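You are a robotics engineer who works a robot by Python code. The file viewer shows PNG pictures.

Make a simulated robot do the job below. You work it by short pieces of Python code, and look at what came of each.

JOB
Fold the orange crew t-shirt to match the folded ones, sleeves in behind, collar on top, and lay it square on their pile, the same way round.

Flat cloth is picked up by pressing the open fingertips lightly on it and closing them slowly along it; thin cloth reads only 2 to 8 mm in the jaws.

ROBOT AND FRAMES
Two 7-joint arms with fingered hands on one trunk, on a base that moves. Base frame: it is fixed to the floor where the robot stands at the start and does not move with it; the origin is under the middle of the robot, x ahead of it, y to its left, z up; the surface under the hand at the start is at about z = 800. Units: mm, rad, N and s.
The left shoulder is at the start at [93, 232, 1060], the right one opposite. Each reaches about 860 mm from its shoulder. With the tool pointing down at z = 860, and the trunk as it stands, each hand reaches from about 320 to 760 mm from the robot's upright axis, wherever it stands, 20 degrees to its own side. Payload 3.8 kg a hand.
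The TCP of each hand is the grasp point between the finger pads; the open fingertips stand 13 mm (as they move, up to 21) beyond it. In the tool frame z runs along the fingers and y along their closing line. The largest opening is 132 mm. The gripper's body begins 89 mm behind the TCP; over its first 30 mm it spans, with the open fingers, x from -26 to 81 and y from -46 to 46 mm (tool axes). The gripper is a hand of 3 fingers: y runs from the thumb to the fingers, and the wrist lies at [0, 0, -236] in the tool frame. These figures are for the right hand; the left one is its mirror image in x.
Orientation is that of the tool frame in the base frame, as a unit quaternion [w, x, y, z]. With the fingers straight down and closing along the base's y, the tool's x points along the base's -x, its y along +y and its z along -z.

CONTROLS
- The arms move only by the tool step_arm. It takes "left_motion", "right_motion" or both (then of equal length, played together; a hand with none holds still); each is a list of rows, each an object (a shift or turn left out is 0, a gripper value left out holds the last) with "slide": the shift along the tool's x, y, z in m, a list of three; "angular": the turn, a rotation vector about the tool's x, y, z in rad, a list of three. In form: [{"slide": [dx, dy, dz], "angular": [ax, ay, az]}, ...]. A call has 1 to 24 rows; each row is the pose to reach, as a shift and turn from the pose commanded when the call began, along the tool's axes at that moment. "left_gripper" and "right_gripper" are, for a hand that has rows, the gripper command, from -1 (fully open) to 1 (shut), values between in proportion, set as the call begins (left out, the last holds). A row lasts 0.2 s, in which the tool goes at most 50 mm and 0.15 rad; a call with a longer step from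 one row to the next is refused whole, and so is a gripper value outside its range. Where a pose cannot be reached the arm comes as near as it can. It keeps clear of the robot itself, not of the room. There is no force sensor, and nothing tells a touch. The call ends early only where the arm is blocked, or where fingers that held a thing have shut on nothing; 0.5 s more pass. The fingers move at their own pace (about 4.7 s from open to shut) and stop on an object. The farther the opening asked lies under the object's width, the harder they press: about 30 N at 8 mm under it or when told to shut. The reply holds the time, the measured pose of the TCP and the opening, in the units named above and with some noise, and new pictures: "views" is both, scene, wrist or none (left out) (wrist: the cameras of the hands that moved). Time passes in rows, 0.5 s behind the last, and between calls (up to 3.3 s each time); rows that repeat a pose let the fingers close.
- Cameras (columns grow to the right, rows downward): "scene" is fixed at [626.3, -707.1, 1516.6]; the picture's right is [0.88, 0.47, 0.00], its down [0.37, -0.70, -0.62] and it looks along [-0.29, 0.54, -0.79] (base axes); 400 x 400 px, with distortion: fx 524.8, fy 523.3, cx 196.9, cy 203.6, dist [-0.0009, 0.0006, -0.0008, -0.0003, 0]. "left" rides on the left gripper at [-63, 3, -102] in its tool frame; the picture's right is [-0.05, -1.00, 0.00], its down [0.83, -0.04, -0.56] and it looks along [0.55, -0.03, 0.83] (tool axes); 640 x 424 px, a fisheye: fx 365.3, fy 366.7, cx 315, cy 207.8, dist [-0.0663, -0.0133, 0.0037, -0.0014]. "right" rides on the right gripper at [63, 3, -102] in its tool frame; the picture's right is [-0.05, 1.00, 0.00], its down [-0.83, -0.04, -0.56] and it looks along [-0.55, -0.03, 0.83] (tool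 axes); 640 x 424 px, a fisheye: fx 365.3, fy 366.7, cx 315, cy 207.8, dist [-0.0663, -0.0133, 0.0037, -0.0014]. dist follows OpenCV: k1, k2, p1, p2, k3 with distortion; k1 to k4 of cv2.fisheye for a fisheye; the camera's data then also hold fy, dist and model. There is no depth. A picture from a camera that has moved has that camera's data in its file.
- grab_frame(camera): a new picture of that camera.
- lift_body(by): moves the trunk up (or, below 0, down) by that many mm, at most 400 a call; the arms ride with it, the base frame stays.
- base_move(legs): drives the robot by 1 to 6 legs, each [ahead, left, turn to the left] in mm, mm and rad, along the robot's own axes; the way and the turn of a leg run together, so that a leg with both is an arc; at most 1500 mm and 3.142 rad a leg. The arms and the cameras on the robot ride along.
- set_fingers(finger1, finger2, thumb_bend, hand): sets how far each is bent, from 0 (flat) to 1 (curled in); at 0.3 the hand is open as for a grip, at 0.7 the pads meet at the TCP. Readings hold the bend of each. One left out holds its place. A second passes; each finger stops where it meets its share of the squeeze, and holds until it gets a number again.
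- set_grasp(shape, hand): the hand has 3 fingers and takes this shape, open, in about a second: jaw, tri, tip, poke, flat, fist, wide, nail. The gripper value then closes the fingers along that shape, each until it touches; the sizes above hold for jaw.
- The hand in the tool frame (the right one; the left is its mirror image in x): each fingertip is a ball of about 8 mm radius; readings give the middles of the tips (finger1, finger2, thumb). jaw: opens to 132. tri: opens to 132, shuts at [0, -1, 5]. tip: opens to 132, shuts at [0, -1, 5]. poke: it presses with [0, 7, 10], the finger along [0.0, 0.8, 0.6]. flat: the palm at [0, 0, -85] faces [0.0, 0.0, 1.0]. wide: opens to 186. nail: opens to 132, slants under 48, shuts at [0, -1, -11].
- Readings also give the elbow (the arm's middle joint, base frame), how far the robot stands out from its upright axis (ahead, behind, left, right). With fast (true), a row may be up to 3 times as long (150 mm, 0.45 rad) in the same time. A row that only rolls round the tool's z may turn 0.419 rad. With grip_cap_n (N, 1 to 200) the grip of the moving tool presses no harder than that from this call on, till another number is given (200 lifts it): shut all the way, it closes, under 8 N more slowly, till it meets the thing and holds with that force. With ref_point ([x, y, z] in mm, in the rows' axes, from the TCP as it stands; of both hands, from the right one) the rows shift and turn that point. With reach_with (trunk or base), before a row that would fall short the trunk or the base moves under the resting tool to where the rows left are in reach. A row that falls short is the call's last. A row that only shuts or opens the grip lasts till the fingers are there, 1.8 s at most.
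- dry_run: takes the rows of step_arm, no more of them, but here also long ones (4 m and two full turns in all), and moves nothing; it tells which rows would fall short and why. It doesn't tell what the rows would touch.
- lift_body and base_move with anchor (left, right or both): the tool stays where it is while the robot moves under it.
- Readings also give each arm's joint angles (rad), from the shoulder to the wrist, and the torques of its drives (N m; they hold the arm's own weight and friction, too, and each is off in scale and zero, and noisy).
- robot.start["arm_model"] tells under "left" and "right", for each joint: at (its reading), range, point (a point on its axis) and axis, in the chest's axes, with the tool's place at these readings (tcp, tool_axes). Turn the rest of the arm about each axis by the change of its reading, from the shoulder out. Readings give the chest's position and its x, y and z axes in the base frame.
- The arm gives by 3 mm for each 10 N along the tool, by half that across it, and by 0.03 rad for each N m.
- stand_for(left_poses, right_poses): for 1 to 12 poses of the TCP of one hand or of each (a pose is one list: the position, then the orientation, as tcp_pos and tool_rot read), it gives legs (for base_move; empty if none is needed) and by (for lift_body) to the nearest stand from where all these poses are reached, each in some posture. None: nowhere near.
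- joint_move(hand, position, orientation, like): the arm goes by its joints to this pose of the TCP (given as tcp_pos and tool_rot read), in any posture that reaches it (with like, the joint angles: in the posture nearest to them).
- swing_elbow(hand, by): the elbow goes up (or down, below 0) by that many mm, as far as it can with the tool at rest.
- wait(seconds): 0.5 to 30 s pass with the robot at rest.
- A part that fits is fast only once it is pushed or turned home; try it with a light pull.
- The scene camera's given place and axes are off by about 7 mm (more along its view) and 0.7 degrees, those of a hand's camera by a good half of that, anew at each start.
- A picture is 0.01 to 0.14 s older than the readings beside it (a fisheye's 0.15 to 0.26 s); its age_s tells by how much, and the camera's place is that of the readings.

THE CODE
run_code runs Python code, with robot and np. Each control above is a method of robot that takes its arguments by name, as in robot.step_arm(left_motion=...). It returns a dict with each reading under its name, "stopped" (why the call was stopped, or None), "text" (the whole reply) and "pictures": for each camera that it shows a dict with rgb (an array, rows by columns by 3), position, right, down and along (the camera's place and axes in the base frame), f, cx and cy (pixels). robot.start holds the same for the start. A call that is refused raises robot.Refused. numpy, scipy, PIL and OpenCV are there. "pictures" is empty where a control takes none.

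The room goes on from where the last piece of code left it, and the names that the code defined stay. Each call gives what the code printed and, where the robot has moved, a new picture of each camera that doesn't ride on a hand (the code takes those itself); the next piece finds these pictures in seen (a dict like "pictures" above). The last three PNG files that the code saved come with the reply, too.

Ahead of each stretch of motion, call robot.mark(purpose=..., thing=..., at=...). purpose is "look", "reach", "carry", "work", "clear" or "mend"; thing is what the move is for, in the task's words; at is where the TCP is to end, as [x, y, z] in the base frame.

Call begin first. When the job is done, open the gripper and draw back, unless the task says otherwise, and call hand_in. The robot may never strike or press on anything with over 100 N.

Request:
begin()

```text
The code runs in /workdir/runs/start0.
t: 0.0
left_tcp_pos: [438.2, -38.7, 1021.2]
left_tool_rot: [-0.003, 0.001, 1.0, 0.003]
left_width: 131.8
left_shape: jaw
left_bend: [0.3, 0.3, 0.3]
left_fingertips: [[-11.8, 74.3, 5.4], [12.7, 74.4, 5.8], [0.4, -75.5, 4.3]]
left_joint angles: [2.525, 0.695, -1.361, 1.557, -1.08, 1.682, -0.126]
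left_joint torques: [13.76, 7.05, 3.86, -1.03, -0.23, 0.02, -0.23]
left_elbow: [377.9, 249.0, 1213.1]
right_tcp_pos: [295.3, -321.2, 1063.6]
right_tool_rot: [-0.003, -0.004, 1.0, -0.002]
right_width: 131.8
right_shape: jaw
right_bend: [0.3, 0.3, 0.3]
right_fingertips: [[11.4, 74.0, 4.5], [-12.7, 74.5, 4.7], [0.0, -75.9, 3.6]]
right_joint angles: [1.203, 2.344, -0.101, 2.157, 2.471, -1.709, -0.892]
right_joint torques: [2.39, 7.59, 4.04, -6.4, -0.05, 0.11, 0.1]
right_elbow: [59.1, -491.0, 1237.9]
trunk travel left (down, up): [-346.0, 136.0]
robot x, y, heading: [-0.5, -0.1, 0.005]
stands out: [520.0, 280.0, 310.0, 570.0]
chest position: [47.5, 0.1, 1044.8]
chest axes: [[0.871, 0.0, -0.4912], [0.0, 1.0, 0.0], [0.4912, 0.0, 0.871]]
at 0 s; pictures: scene
```

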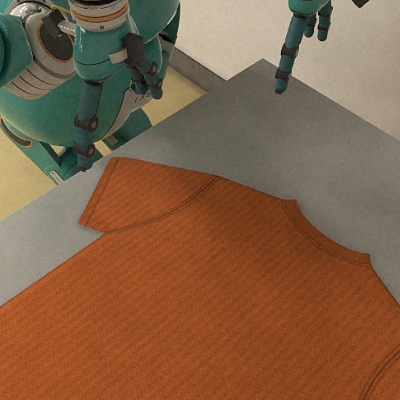

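```python
from PIL import Image
import cv2, json
print({k:v for k,v in robot.start.items() if k not in('pictures','text')})
def save(p,name,s=1):
    im=Image.fromarray(p['rgb'])
    if s!=1: im=im.resize((int(im.width*s),int(im.height*s)),Image.LANCZOS)
    im.save(name)
P={}
for c in ['scene','left','right']:
    r=robot.grab_frame(camera=c)
    p=r['pictures'][c]; P[c]=p
    print(c,{k:v for k,v in p.items() if k!='rgb'})
    save(p,c+'.png',2)
```

```text
{'stopped': None, 't': 0.0, 'left_tcp_pos': [438.2, -38.7, 1021.2], 'left_tool_rot': [-0.003, 0.001, 1.0, 0.003], 'left_width': 131.8, 'left_shape': 'jaw', 'left_bend': [0.3, 0.3, 0.3], 'left_fingertips': [[-11.8, 74.3, 5.4], [12.7, 74.4, 5.8], [0.4, -75.5, 4.3]], 'left_joint angles': [2.525, 0.695, -1.361, 1.557, -1.08, 1.682, -0.126], 'left_joint torques': [13.76, 7.05, 3.86, -1.03, -0.23, 0.02, -0.23], 'left_elbow': [377.9, 249.0, 1213.1], 'right_tcp_pos': [295.3, -321.2, 1063.6], 'right_tool_rot': [-0.003, -0.004, 1.0, -0.002], 'right_width': 131.8, 'right_shape': 'jaw', 'right_bend': [0.3, 0.3, 0.3], 'right_fingertips': [[11.4, 74.0, 4.5], [-12.7, 74.5, 4.7], [0.0, -75.9, 3.6]], 'right_joint angles': [1.203, 2.344, -0.101, 2.157, 2.471, -1.709, -0.892], 'right_joint torques': [2.39, 7.59, 4.04, -6.4, -0.05, 0.11, 0.1], 'right_elbow': [59.1, -491.0, 1237.9], 'trunk travel left (down, up)': [-346.0, 136.0], 'robot x, y, heading': [-0.5, -0.1, 0.005], 'stands out': [520.0, 280.0, 310.0, 570.0], 'chest position': [47.5, 0.1, 1044.8], 'chest axes': [[0.871, 0.0, -0.4912], [0.0, 1.0, 0.0], [0.4912, 0.0, 0.871]], 'arm_model': {'left': {'at': [2.52567, 0.69377, -1.36205, 1.55701, -1.08036, 1.68197, -0.12497], 'range': [[-1.15192, 2.96706], [-0.40143, 2.56563], [-2.56563, 2.56563], [0.03491, 2.51327], [-2.86234, 2.86234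], [-2.00713, 2.00713], [-3.00197, 3.00197]], 'point': [[20.0, 173.9, 0.0], [31.8, 232.0, 35.4], [83.4, 245.9, 116.0], [205.2, 249.1, 308.3], [226.2, 159.8, 347.3], [237.3, -40.0, 378.0], [264.0, -39.7, 329.9]], 'axis': [[0.0, -0.9553, -0.2955], [-0.8162, -0.1707, 0.5519], [-0.5335, -0.1439, -0.8335], [0.8445, -0.0351, -0.5345], [-0.055, 0.9869, -0.1517], [0.8677, 0.1224, 0.4818], [-0.4848, -0.0051, 0.8746]], 'slides': [False, False, False, False, False, False, False], 'tcp': [351.9, -38.8, 171.3], 'tool_axes': [[-0.8746, 0.0022, -0.4848], [-0.0005, 1.0, 0.0055], [0.4848, 0.0051, -0.8746]]}, 'right': {'at': [1.20253, 2.34363, -0.10193, 2.15775, 2.47208, -1.70833, -0.89169], 'range': [[-1.15192, 2.96706], [-0.40143, 2.56563], [-2.56563, 2.56563], [0.03491, 2.51327], [-2.86234, 2.86234], [-2.00713, 2.00713], [-3.00197, 3.00197]], 'point': [[20.0, -173.9, 0.0], [39.0, -239.1, 12.5], [-2.1, -316.6, 53.1], [-84.9, -491.1, 173.5], [-30.6, -447.5, 244.8], [91.6, -320.5, 344.3], [118.4, -320.6, 296.2]], 'axis': [[0.0, -0.9553, 0.2955], [-0.3599, -0.2757, -0.8913], [-0.4249, -0.8021, 0.4197], [-0.7897, 0.555, 0.2614], [0.6038, 0.6278, 0.4912], [0.5518, -0.7739, 0.3108], [0.4871, -0.0034, -0.8734]], 'slides': [False, False, False, False, False, False, False], 'tcp': [206.7, -321.3, 137.8], 'tool_axes': [[-0.8734, -0.0066, -0.487], [-0.0041, 1.0, -0.0062], [0.4871, -0.0034, -0.8734]]}}}
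scene {'position': array([ 626.3, -707.1, 1516.6]), 'right': array([0.8848, 0.4659, 0.    ]), 'down': array([ 0.3673, -0.6975, -0.6153]), 'along': array([-0.2867,  0.5445, -0.7883]), 'f': 524.8, 'cx': 196.9, 'cy': 203.6, 'fy': 523.3, 'dist': array([-0.0009,  0.0006, -0.0008, -0.0003,  0.    ]), 'model': 'radial', 'age_s': 0.101}
left {'position': array([ 501.7,  -35.8, 1123. ]), 'right': array([ 0.0491, -0.9988, -0.0058]), 'down': array([-0.8268, -0.0439,  0.5607]), 'along': array([-0.5602, -0.0228, -0.828 ]), 'f': 365.3, 'cx': 315.0, 'cy': 207.8, 'fy': 366.7, 'dist': array([-0.0663, -0.0133,  0.0037, -0.0014]), 'model': 'fisheye', 'age_s': 0.218}
right {'position': array([ 232.9, -318.5, 1166.1]), 'right': array([ 0.0459,  0.999 , -0.0032]), 'down': array([ 0.8334, -0.0365,  0.5515]), 'along': array([ 0.5508, -0.0279, -0.8342]), 'f': 365.3, 'cx': 315.0, 'cy': 207.8, 'fy': 366.7, 'dist': array([-0.0663, -0.0133,  0.0037, -0.0014]), 'model': 'fisheye', 'age_s': 0.206}
at 0 s; pictures: scene.png, left.png, right.png
```

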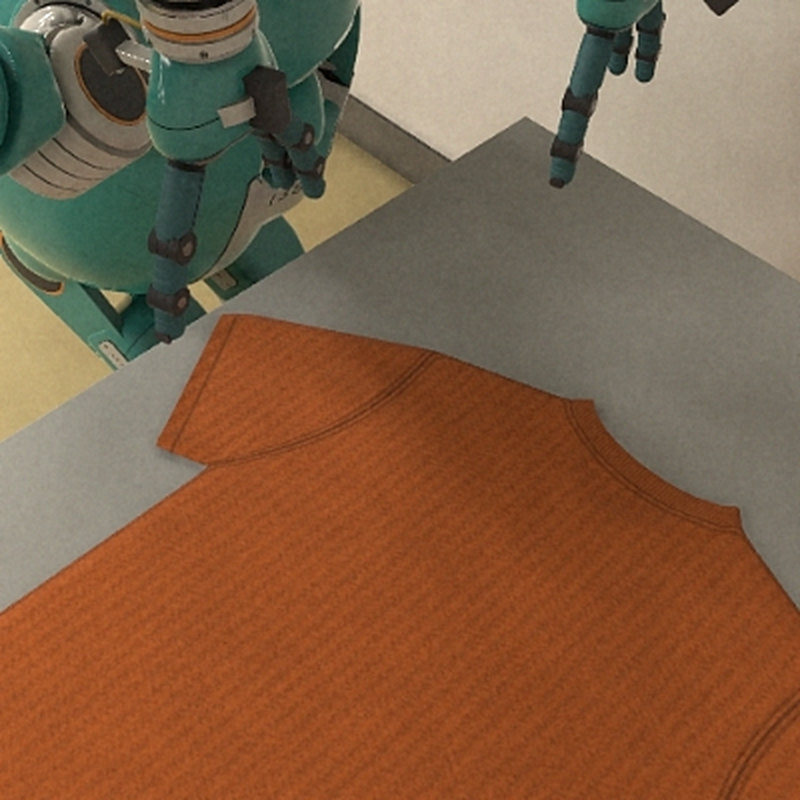

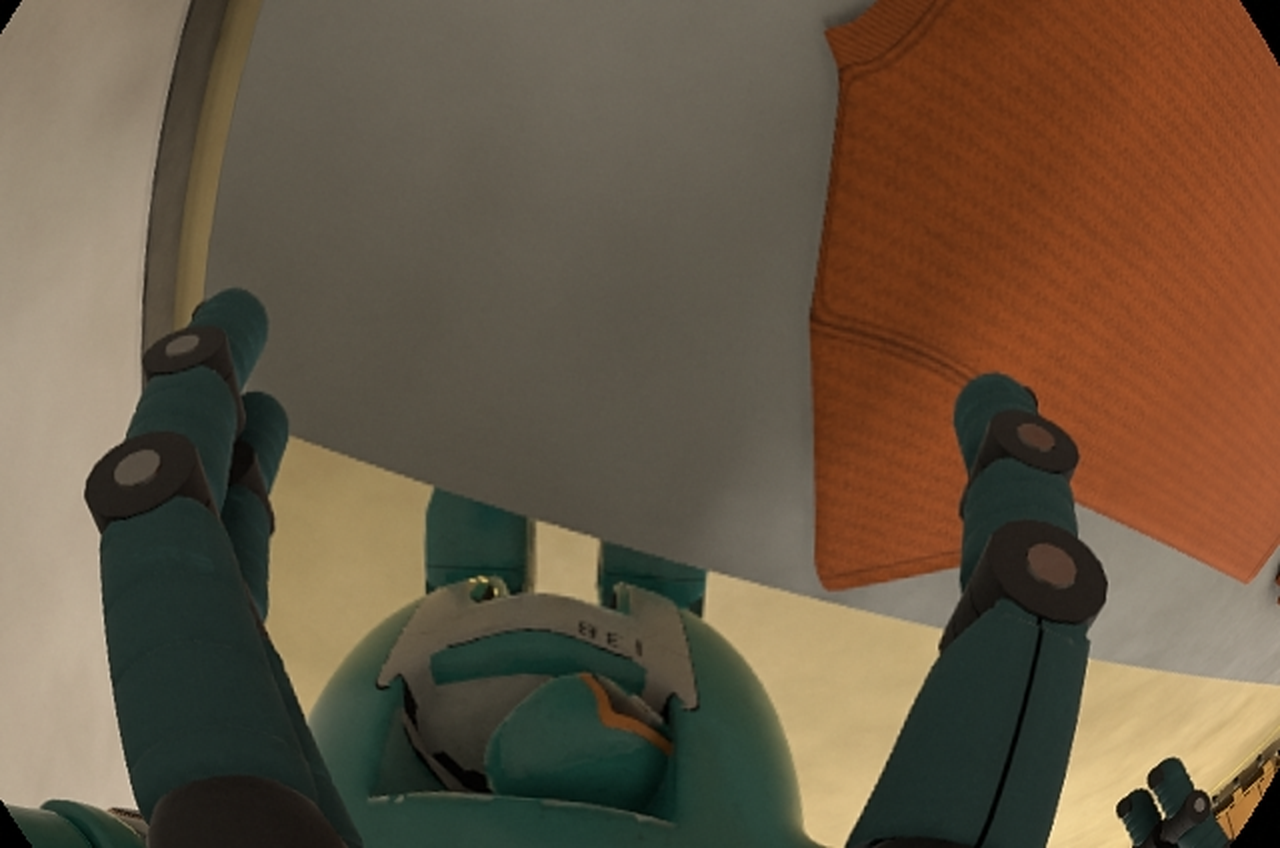

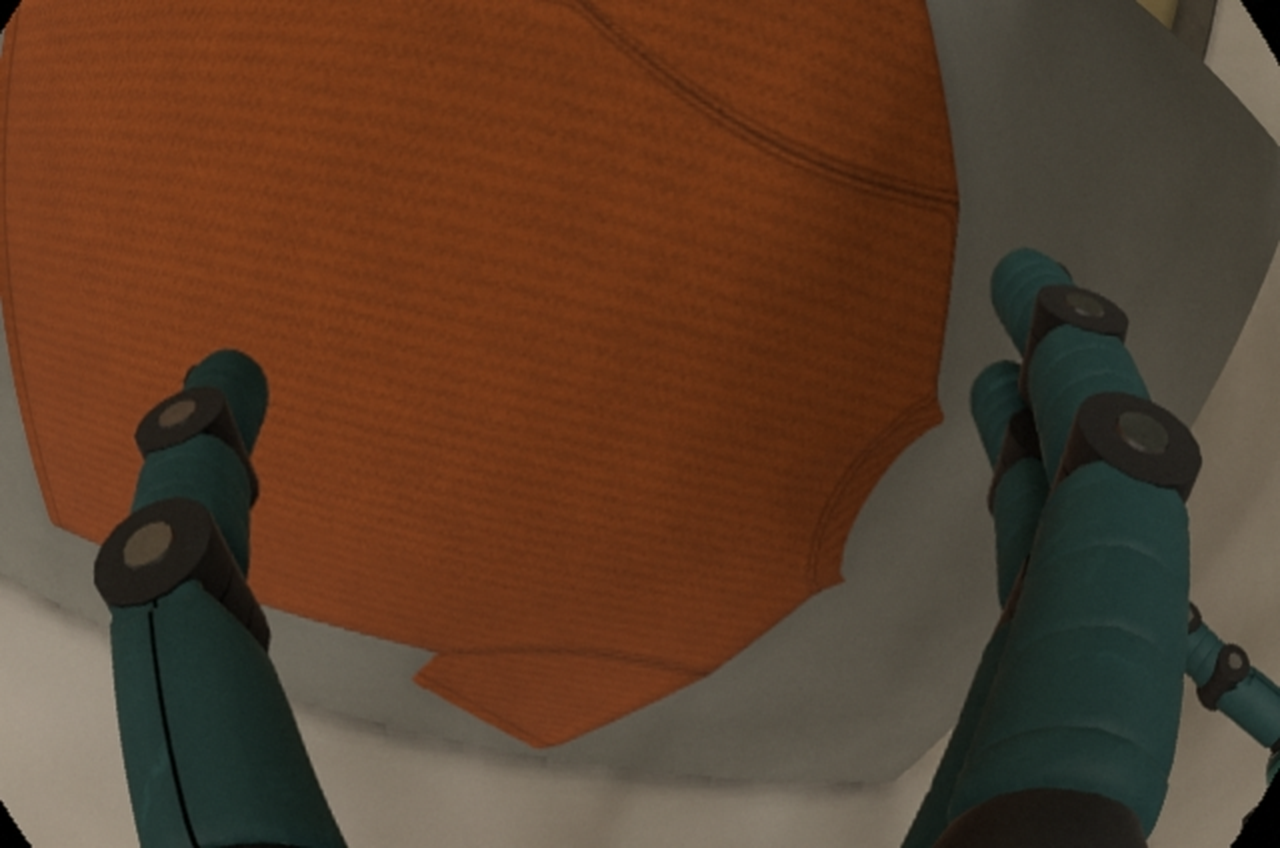

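```python
def proj(p,X):
    X=np.asarray(X,float); d=X-p['position']
    x=d@p['right']; y=d@p['down']; z=d@p['along']
    k=p['dist']
    if p['model']=='fisheye':
        r=np.hypot(x,y); th=np.arctan2(r,z)
        td=th*(1+k[0]*th**2+k[1]*th**4+k[2]*th**6+k[3]*th**8)
        s=td/np.maximum(r,1e-9)
        u=p['cx']+p['f']*x*s; v=p['cy']+p['fy']*y*s
        ok=th<1.35
    else:
        a=x/z;b=y/z;r2=a*a+b*b
        rad=1+k[0]*r2+k[1]*r2**2+k[4]*r2**3
        u=p['cx']+p['f']*(a*rad+2*k[2]*a*b+k[3]*(r2+2*a*a)); v=p['cy']+p['fy']*(b*rad+k[2]*(r2+2*b*b)+2*k[3]*a*b)
        ok=z>0
    return u,v,ok
def ray(p,u,v):
    a=(u-p['cx'])/p['f']; b=(v-p['cy'])/p['fy']; k=p['dist']
    if p['model']=='fisheye':
        td=np.hypot(a,b); th=td
        for i in range(30):
            f=th*(1+k[0]*th**2+k[1]*th**4+k[2]*th**6+k[3]*th**8)-td
            df=1+3*k[0]*th**2+5*k[1]*th**4+7*k[2]*th**6+9*k[3]*th**8
            th-=f/df
        d=np.array([a/td*np.sin(th),b/td*np.sin(th),np.cos(th)])
    else:
        d=np.array([a,b,1.])
    D=d[0]*p['right']+d[1]*p['down']+d[2]*p['along']
    return D/np.linalg.norm(D)
def hit(p,u,v,z=800):
    D=ray(p,u,v); return p['position']+D*(z-p['position'][2])/D[2]
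def tri(obs):
    A=np.zeros((3,3));b=np.zeros(3)
    for p,u,v in obs:
        D=ray(p,u,v);M=np.eye(3)-np.outer(D,D);A+=M;b+=M@p['position']
    X=np.linalg.solve(A,b)
    return X,[float(np.linalg.norm(np.cross(X-p['position'],ray(p,u,v)))) for p,u,v in obs]
def ortho(p,xr=(0,1200),yr=(-1300,500),z=800,s=0.6,grid=100):
    # image: up=+x, left=+y
    xs=np.arange(xr[1],xr[0],-1/s); ys=np.arange(yr[1],yr[0],-1/s)
    Y,X=np.meshgrid(ys,xs)
    u,v,ok=proj(p,np.stack([X,Y,np.full_like(X,z)],-1))
    im=cv2.remap(p['rgb'],u.astype('f4'),v.astype('f4'),cv2.INTER_CUBIC)
    im[~ok]=0
    im=np.ascontiguousarray(im)
    if grid:
        ov=im.copy()
        for x in range(int(np.ceil(xr[0]/grid)*grid),int(xr[1])+1,grid):
            r=int(round((xr[1]-x)*s)); cv2.line(ov,(0,r),(im.shape[1],r),(255,255,255),1)
        for y in range(int(np.ceil(yr[0]/grid)*grid),int(yr[1])+1,grid):
            c=int(round((yr[1]-y)*s)); cv2.line(ov,(c,0),(c,im.shape[0]),(255,255,255),1)
        im=cv2.addWeighted(ov,0.25,im,0.75,0)
        for x in range(int(np.ceil(xr[0]/grid)*grid),int(xr[1])+1,grid):
            r=int(round((xr[1]-x)*s)); cv2.putText(im,str(x),(2,r-2),0,0.4,(255,255,0),1)
        for y in range(int(np.ceil(yr[0]/grid)*grid),int(yr[1])+1,grid):
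            c=int(round((yr[1]-y)*s)); cv2.putText(im,str(y),(c+2,12),0,0.4,(0,255,255),1)
    return im
for c in P: Image.fromarray(ortho(P[c])).save('o_'+c+'.png')
print(tri([(P['scene'],435/2,352/2),(P['left'],812/2,318/2),(P['right'],958/2,203/2)]))
print(tri([(P['scene'],593/2,401/2),(P['left'],826/2,31/2),(P['right'],943/2,420/2)]))
print(tri([(P['scene'],738/2,508/2),(P['right'],845/2,580/2)]))
print(tri([(P['scene'],222/2,315/2),(P['left'],826/2,590/2)]))
```

```text
(array([ 351.05598979, -132.80252727,  789.09257176]), [14.191900871759357, 8.681218588990356, 7.0237844427844704])
(array([ 500.90579718, -119.84208824,  787.66933217]), [13.742481560094147, 10.416067466658395, 4.433248068651906])
(array([ 658.95418297, -162.0867094 ,  776.45253424]), [4.356375158797533, 4.356375158797439])
(array([ 163.25897382, -183.55388666,  801.06988052]), [9.734637826760766, 9.734637826760753])
at 0 s; pictures: o_scene.png, o_left.png, o_right.png
```

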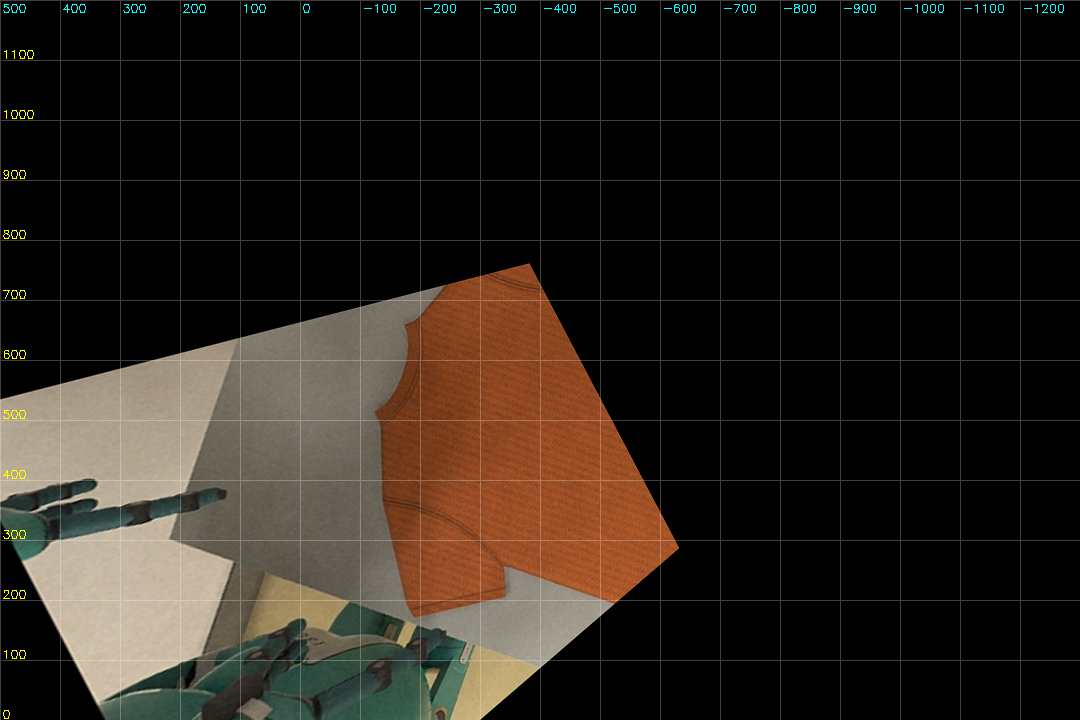

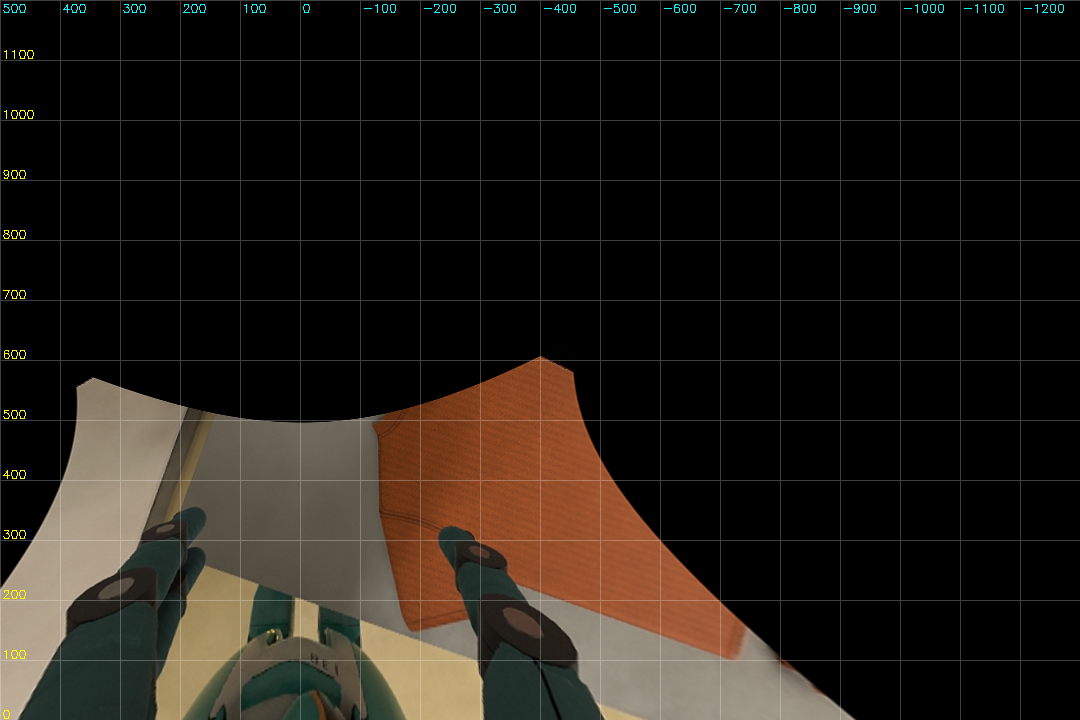

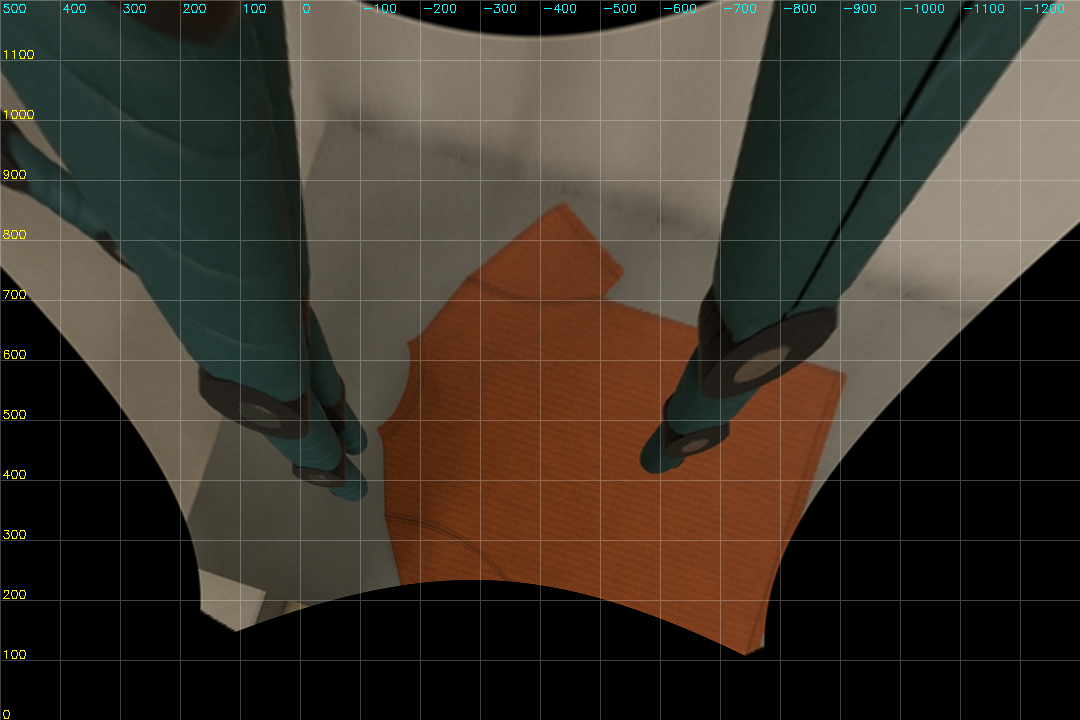

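```python
pl=P['left'];ps=P['scene'];pr=P['right']
for nm,p,pts in [('left',pl,[(292,436),(433,486),(600,537),(706,569),(820,595),(935,626),(1095,660),(1270,684)]),('scene',ps,[(0,443),(118,366),(300,255),(415,184),(525,116)])]:
    H=np.array([hit(p,u/2,v/2) for u,v in pts]); 
    a,b=np.polyfit(H[:,1],H[:,0],1)
    print(nm,H[:,:2].round(0).tolist(),np.degrees(np.arctan(a)),b*np.cos(np.arctan(a)))
Image.fromarray(pl['rgb'][240:424,520:640]).resize((720,1104),Image.LANCZOS).save('z.png')
```

```text
left [[258.0, 157.0], [227.0, 70.0], [193.0, -31.0], [168.0, -99.0], [143.0, -181.0], [103.0, -286.0], [23.0, -508.0], [-198.0, -1136.0]] 19.43450295310539 191.9005346928149
scene [[90.0, -401.0], [126.0, -285.0], [196.0, -87.0], [248.0, 59.0], [303.0, 218.0]] 19.14106662496424 214.45717453513367
at 0 s; pictures: z.png
```

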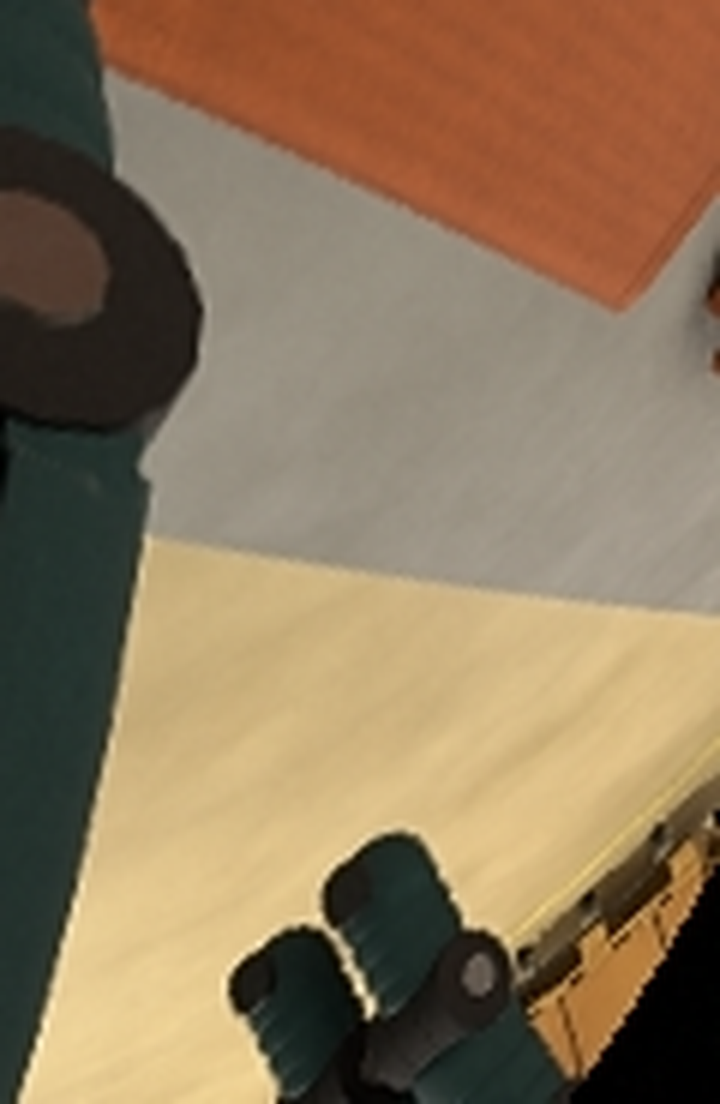

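```python
from scipy.spatial.transform import Rotation as Rot
TH=-0.337
RT=Rot.from_euler('z',TH).as_matrix()   # table axes in base
def T2B(v): return RT@np.asarray(v,float)
def B2T(v): return RT.T@np.asarray(v,float)
def toT(p):
    q=dict(p)
    for k in ['position','right','down','along']: q[k]=B2T(p[k])
    return q
def leg_to(cur,X,Y,h):
    # cur: x,y,heading (base); X,Y,h in table frame
    tgt=T2B([X,Y,0])[:2]; d=tgt-np.array(cur[:2]); dth=h+TH-cur[2]
    a=cur[2]+dth/2; c,s=np.cos(a),np.sin(a)
    l=np.array([c*d[0]+s*d[1],-s*d[0]+c*d[1]])/np.sinc(dth/2/np.pi)
    return [float(l[0]),float(l[1]),float(dth)]
leg=leg_to(robot.start['robot x, y, heading'],-10,-340,0); print(leg)
robot.mark(purpose='reach',thing='orange crew t-shirt',at=T2B([285,-661,1063]).tolist())
r=robot.base_move(legs=[leg]); print(r['text'])
S=r
def look(cams=('left','right'),s=2,sv=True):
    out={}
    for c in cams:
        rr=robot.grab_frame(camera=c); out[c]=toT(rr['pictures'][c])
        if sv: save(out[c],c+'.png',s)
    return out
P1=look()
Image.fromarray(ortho(P1['right'],xr=(100,1100),yr=(-1400,100),s=0.8)).save('o.png')
```

```text
[-67.56340585029157, -334.78741067052, -0.342]
t: 3.6
left_tcp_pos: [276.8, -497.8, 1021.3]
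left_tool_rot: [-0.003, 0.171, 0.985, 0.003]
left_width: 131.8
left_shape: jaw
left_bend: [0.3, 0.3, 0.3]
left_fingertips: [[-11.8, 74.3, 5.4], [12.7, 74.4, 5.8], [0.4, -75.5, 4.3]]
left_joint angles: [2.525, 0.695, -1.361, 1.557, -1.08, 1.682, -0.126]
left_joint torques: [13.03, 7.07, 3.95, -0.96, -0.07, -0.14, -0.3]
left_elbow: [316.1, -207.2, 1213.1]
right_tcp_pos: [47.4, -715.9, 1063.4]
right_tool_rot: [-0.003, 0.167, 0.986, -0.001]
right_width: 131.8
right_shape: jaw
right_bend: [0.3, 0.3, 0.3]
right_fingertips: [[11.4, 74.0, 4.5], [-12.7, 74.5, 4.7], [0.0, -75.9, 3.6]]
right_joint angles: [1.203, 2.344, -0.101, 2.157, 2.471, -1.709, -0.892]
right_joint torques: [1.85, 7.99, 4.42, -6.5, -0.06, 0.05, 0.14]
right_elbow: [-233.1, -797.0, 1238.0]
trunk travel left (down, up): [-346.0, 136.0]
robot x, y, heading: [-124.7, -314.9, -0.349]
stands out: [520.0, 280.0, 310.0, 570.0]
chest position: [-78.1, -330.1, 1044.8]
chest axes: [[0.8202, -0.2929, -0.4913], [0.336, 0.9419, -0.0006], [0.4629, -0.1646, 0.871]]
at 4 s; pictures: scene, left.png, right.png, o.png
```

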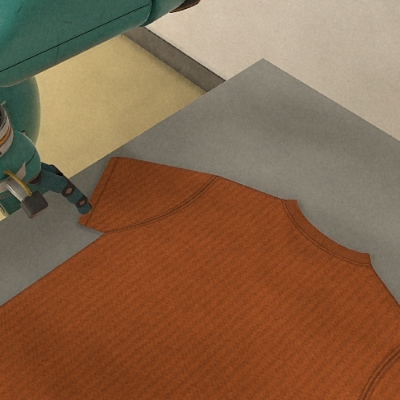

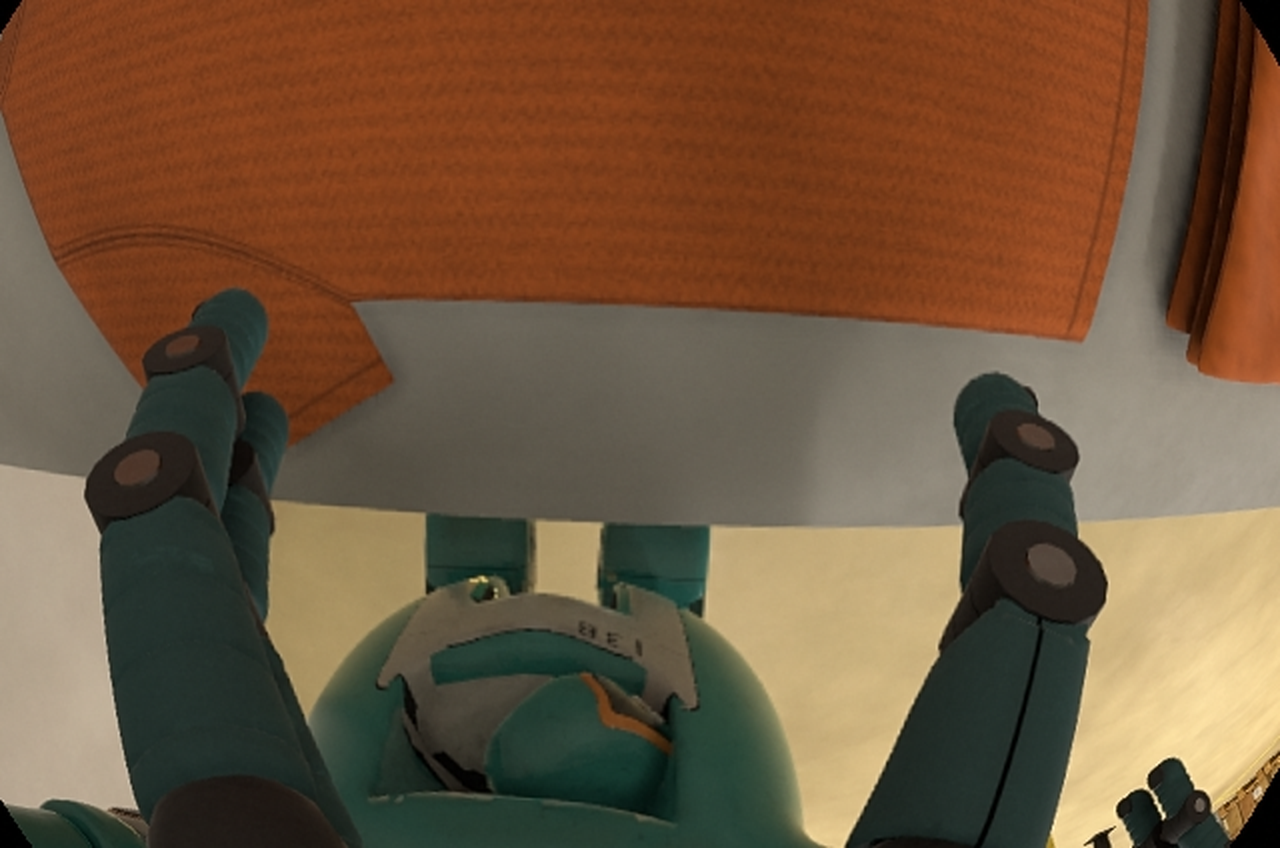

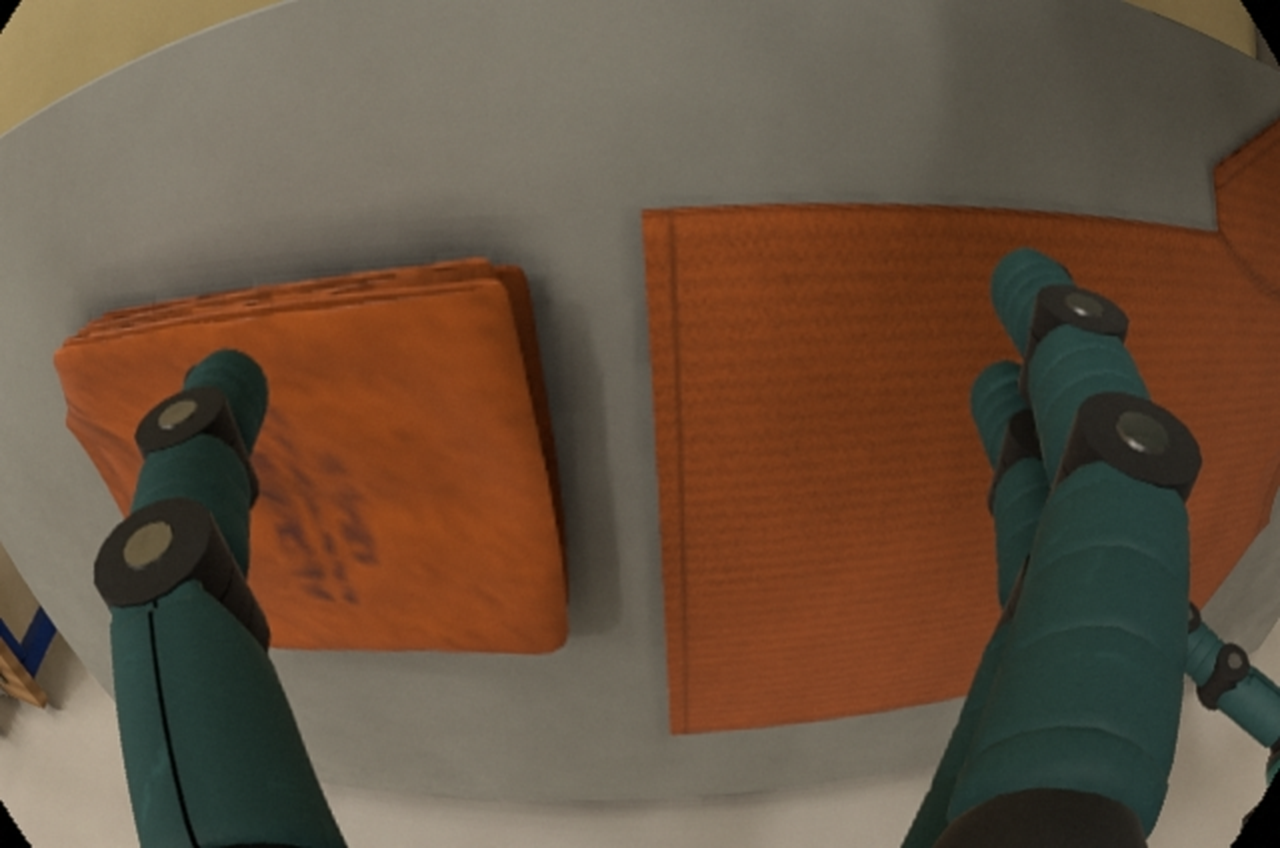

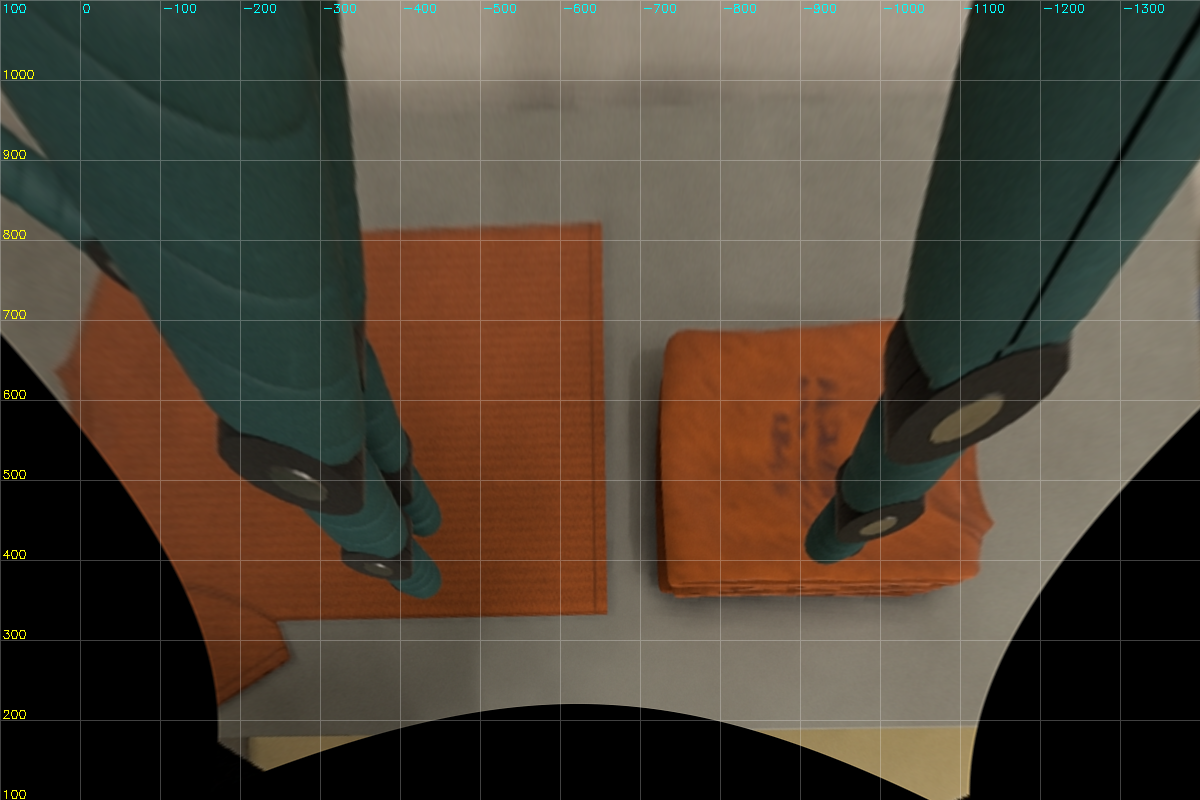

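```python
P0={c:toT(P[c]) for c in P}
def crop(p,box,name,s=6):
    im=Image.fromarray(p['rgb']).crop(box); im=im.resize((im.width*s,im.height*s),Image.BICUBIC)
    a=np.asarray(im).astype(float); a=np.clip((a/255)**0.8*300,0,255).astype('u1').copy()
    for u in range((box[0]//10+1)*10,box[2],10):
        c=int((u-box[0]+.5)*s); cv2.line(a,(c,0),(c,6),(255,255,0),1)
        if u%20==0: cv2.putText(a,str(u),(c-12,18),0,0.4,(255,255,0),1)
    for v in range((box[1]//10+1)*10,box[3],10):
        c=int((v-box[1]+.5)*s); cv2.line(a,(0,c),(6,c),(255,255,0),1)
        if v%20==0: cv2.putText(a,str(v),(8,c+4),0,0.4,(255,255,0),1)
    Image.fromarray(a).save(name)
# average several frames to cut the grain
def avg(c,n=6):
    ps=[robot.grab_frame(camera=c)['pictures'][c] for i in range(n)]
    q=dict(ps[0]); q['rgb']=np.mean([p['rgb'].astype(float) for p in ps],0).round().astype('u1')
    for k in ['position','right','down','along']: q[k]=np.mean([p[k] for p in ps],0)
    return toT(q)
P1={c:avg(c) for c in ['left','right','scene']}
crop(P1['right'],(10,100,330,350),'a.png',4)
crop(P1['left'],(520,0,640,220),'b.png',5)
print(tri([(P1['left'],1085/2,341/2),(P1['right'],642/2,211/2)]))
print(tri([(P1['left'],354/2,301/2),(P1['right'],1219/2,232/2)]))
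print(tri([(P1['left'],394/2,379/2),(P1['right'],1214/2,168/2)]))
```

```text
(array([ 334.40095622, -656.84303846,  794.07698456]), [1.5012461477740675, 1.5012461477739771])
(array([ 328.40525122, -232.23256984,  789.5581027 ]), [1.7317489296832593, 1.7317489296832955])
(array([ 280.05747854, -249.85611967,  789.01893251]), [1.4258318510239971, 1.4258318510240273])
at 4 s; pictures: a.png, b.png
```

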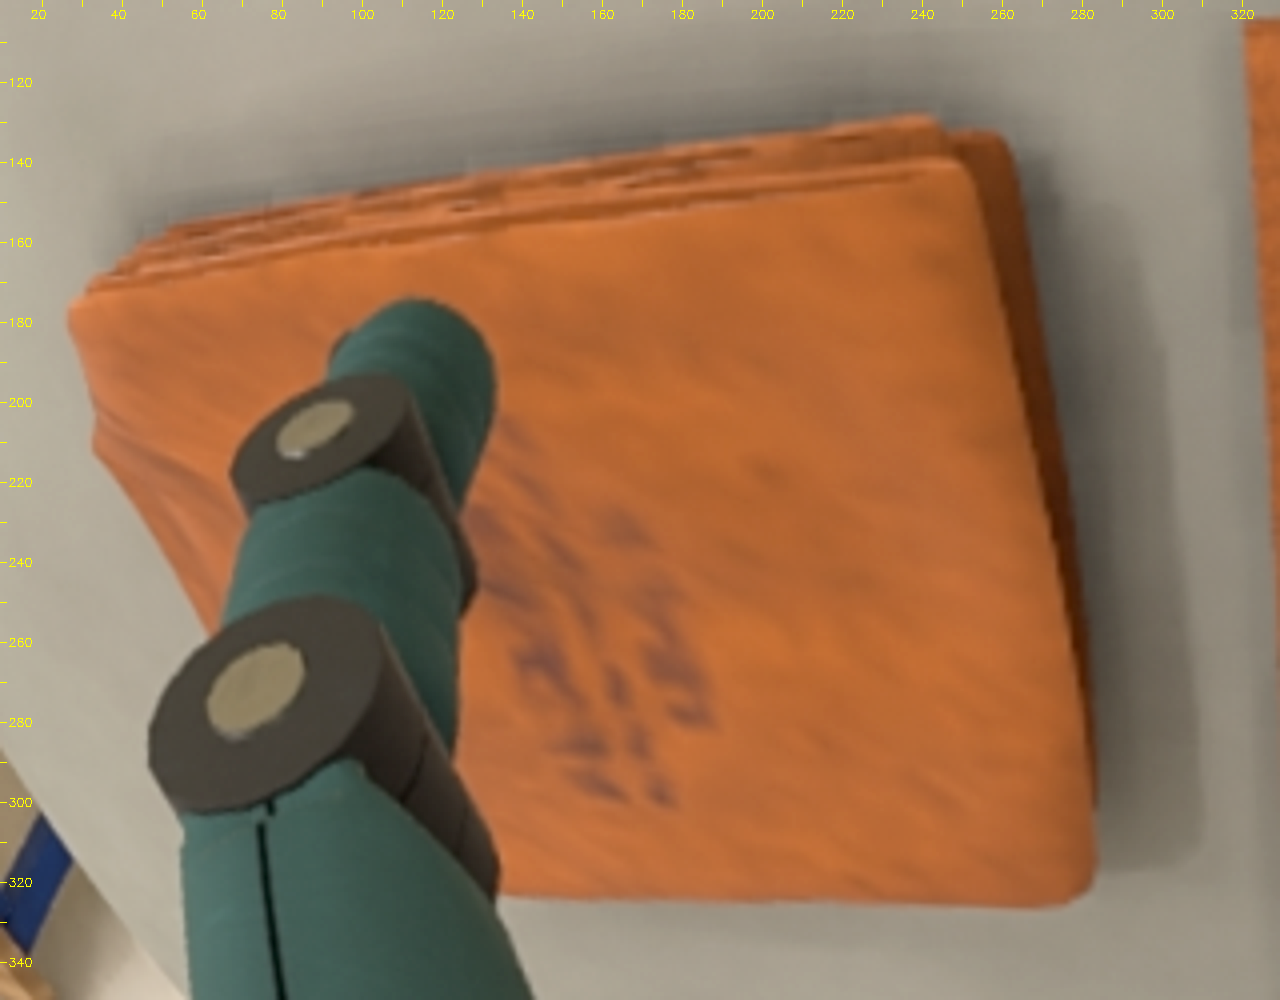

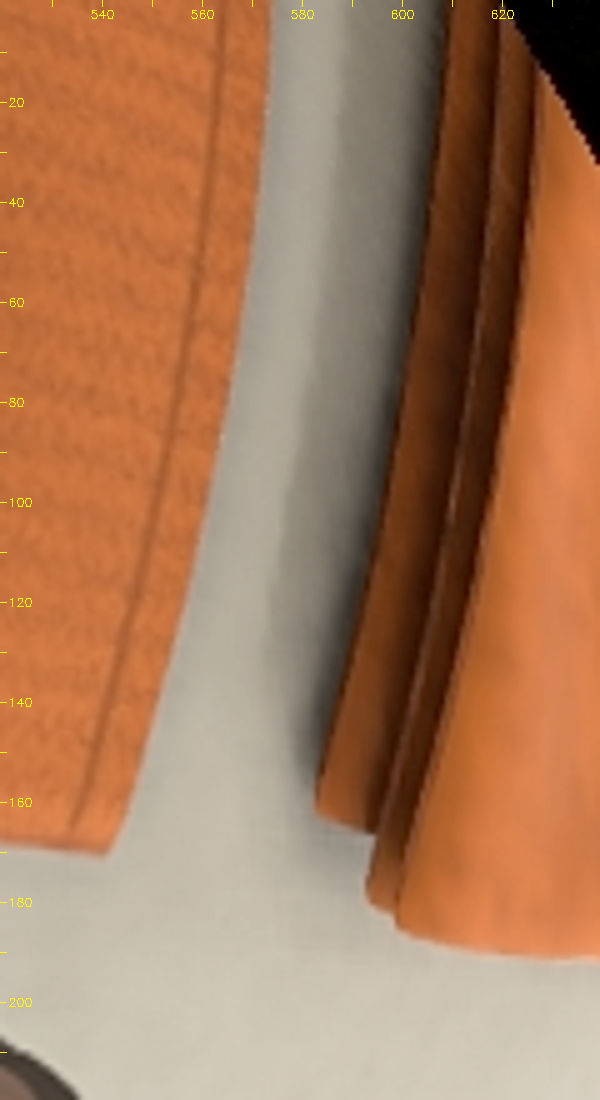

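```python
from scipy.optimize import least_squares
obs2={
('scene',0):dict(nst=(222,315),nsl=(157,445),nap=(207,464),nsh=(435,352),cnb=(566,400),cnt=(593,401),cft=(738,508),cfb=(742,531)),
('left',0):dict(nst=(824,591),nsh=(811,318),cnt=(826,31),cnb=(839,70),nh=(1248,583)),
('right',0):dict(nsh=(958,203),cnt=(943,420),cnb=(937,397),cft=(845,580),cfb=(813,595),fsh=(707,675),fst=(545,749),fsl=(414,679),fap=(437,652),fh=(54,524)),
('left',1):dict(nh=(1085,341),nap=(354,301),nsl=(394,379),nsh=(56,260)),
('right',1):dict(nh=(642,211),fh=(672,735),nap=(1219,232),nsl=(1214,168)),
}
names=sorted({k for o in obs2.values() for k in o})
PP={0:P0,1:P1}
def corr(p,c):
    # c: shift (3) and turn (3) in the camera's own axes
    M=np.stack([p['right'],p['down'],p['along']],1)
    q=dict(p); q['position']=p['position']+M@c[:3]
    M2=M@Rot.from_rotvec(c[3:]).as_matrix()
    q['right'],q['down'],q['along']=M2.T
    return q
def unpack(x):
    C={'scene':x[0:6],'left':x[6:12],'right':x[12:18]}
    return C,x[18:21],x[21],{n:x[22+2*i:24+2*i] for i,n in enumerate(names)}
def res(x):
    C,b,z,pts=unpack(x); R=[]
    for (c,k),o in obs2.items():
        q=corr(PP[k][c],C[c])
        for n,(u,v) in o.items():
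            X=np.array([*pts[n],z])
            if k==1:
                X=Rot.from_euler('z',b[2]).apply(X-[0,-340,0])+[0,-340,0]+np.array([b[0],b[1],0])
            uu,vv,_=proj(q,X); R+=[(uu-(u/2-.25))/0.7,(vv-(v/2-.25))/0.7]
    R+=list(C['scene']/[5,5,8,.009,.009,.009])+list(C['left']/[4,4,4,.006,.006,.006])+list(C['right']/[4,4,4,.006,.006,.006])
    R+=list(b/[2,2,.003])+[(z-800)/15]
    return np.array(R)
x0=np.zeros(22+2*len(names)); x0[21]=800
for i,n in enumerate(names):
    for (c,k),o in obs2.items():
        if n in o: x0[22+2*i:24+2*i]=hit(PP[k][c],o[n][0]/2,o[n][1]/2)[:2]
sol=least_squares(res,x0,x_scale='jac'); C,b,zt,pts=unpack(sol.x)
cov=np.linalg.inv(sol.jac.T@sol.jac)
print('cost',sol.cost,'z',zt,np.sqrt(cov[21,21]),'b',b); print({k:v.round(4) for k,v in C.items()})
for n in names: print(n,pts[n].round(1))
print(sol.fun.round(1))
qr=corr(P1['right'],C['right']); ql=corr(P1['left'],C['left'])
print(tri([(ql,599,185),(qr,251,141)]), tri([(ql,583,161),(qr,262,135)]))
```

```text
cost 17.75156272671373 z 801.8039107709933 3.263705597154097 b [-0.69912715  0.94832248  0.00095145]
{'scene': array([-4.0965e+00, -8.8600e-02,  2.2980e+00,  1.1000e-02, -1.4100e-02,
        1.2000e-03]), 'left': array([ 2.2478e+00,  1.4815e+00, -3.3923e+00,  3.0000e-04,  1.0000e-03,
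       -4.5000e-03]), 'right': array([ 3.9864e+00,  6.5160e-01,  4.4184e+00, -9.1000e-03,  3.7000e-03,
        1.0400e-02])}
cfb [676.8  31.1]
cft [659.2  48.7]
cnb [491.8  33.3]
cnt [506.5  47.2]
fap [ 831.8 -237.5]
fh [ 833.4 -648.8]
fsh [794.  -12.9]
fsl [ 882.5 -254.7]
fst [ 962.2 -118.9]
nap [ 334.6 -240. ]
nh [ 338.9 -653.5]
nsh [372.8 -13.1]
nsl [ 287.9 -257.9]
nst [ 201.7 -126.7]
[-0.4 -0.5  0.4 -0.4  0.2  1.1  0.1  0.   1.4 -0.6 -1.2 -0.5 -0.6 -0.9
  0.1  1.5  0.1 -0.6  0.4  0.5  0.1 -0.7  0.4  0.4  0.3  0.3  0.7  0.1
  0.1  0.  -0.1 -0.5 -0.3  1.2  1.1 -0.8  0.   0.   0.   0.  -0.   0.
 -0.   0.   0.5 -0.7 -0.7 -0.7 -0.6  0.8  0.1  0.5  0.1 -0.5 -0.5 -0.3
 -0.1  0.8 -0.7  0.1 -0.6  0.5 -0.8 -0.   0.3  1.2 -1.6  0.1  0.6  0.4
 -0.8  0.   0.2 -0.8  1.   0.2  1.1 -1.5  0.6  1.7 -0.3  0.5  0.3  0.1]
(array([ 353.09303984, -718.85404015,  850.05947025]), [0.659078429351458, 0.6590784293514883]) (array([ 363.51953519, -714.32644935,  810.55961216]), [1.0595749295462111, 1.0595749295461336])
at 4 s; pictures: none, as the robot has not moved
```

```python
for z in (845,852,860):
    print(z)
    for nm,(u,v) in dict(nl=(251,141),nl2=(240,144),n_mid=(140,157),nr=(27,177),colbase=(33,200),coltip=(32.5,211),fl=(283,318),fl2=(272,326),fmid=(136,323),lmid=(270,220)).items():
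        print('  ',nm,hit(qr,u,v,z).round(0))
print('bottom',[hit(qr,u,v,806).round(0) for u,v in [(262,135),(52,156),(283,300)]])
Image.fromarray(ortho(qr,xr=(280,720),yr=(-1150,-640),z=855,s=2,grid=50)).save('o.png')
print(S['left_tcp_pos'],B2T(S['left_tcp_pos']),B2T(S['right_tcp_pos']),B2T(S['chest position']))
```

```text
845
   nl [ 356. -720.  845.]
   nl2 [ 358. -732.  845.]
   n_mid [ 360. -845.  845.]
   nr [  362. -1049.   845.]
   colbase [  399. -1056.   845.]
   coltip [  417. -1069.   845.]
   fl [ 616. -719.  845.]
   fl2 [ 635. -737.  845.]
   fmid [ 642. -966.  845.]
   lmid [ 449. -713.  845.]
852
   nl [ 353. -719.  852.]
   nl2 [ 355. -730.  852.]
   n_mid [ 357. -840.  852.]
   nr [  359. -1040.   852.]
   colbase [  395. -1047.   852.]
   coltip [  412. -1060.   852.]
   fl [ 608. -717.  852.]
   fl2 [ 625. -735.  852.]
   fmid [ 633. -959.  852.]
   lmid [ 444. -712.  852.]
860
   nl [ 349. -717.  860.]
   nl2 [ 352. -728.  860.]
   n_mid [ 354. -836.  860.]
   nr [  356. -1030.   860.]
   colbase [  391. -1037.   860.]
   coltip [  407. -1049.   860.]
   fl [ 598. -715.  860.]
   fl2 [ 615. -733.  860.]
   fmid [ 622. -951.  860.]
   lmid [ 438. -710.  860.]
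bottom [array([ 366., -716.,  806.]), array([  355., -1019.,   806.]), array([ 622., -721.,  806.])]
[276.8, -497.8, 1021.3] [ 425.83146411 -378.2732401  1021.3       ] [ 281.45137561 -659.95809955 1063.4       ] [  35.44304124 -337.35650405 1044.8       ]
at 4 s; pictures: o.png
```

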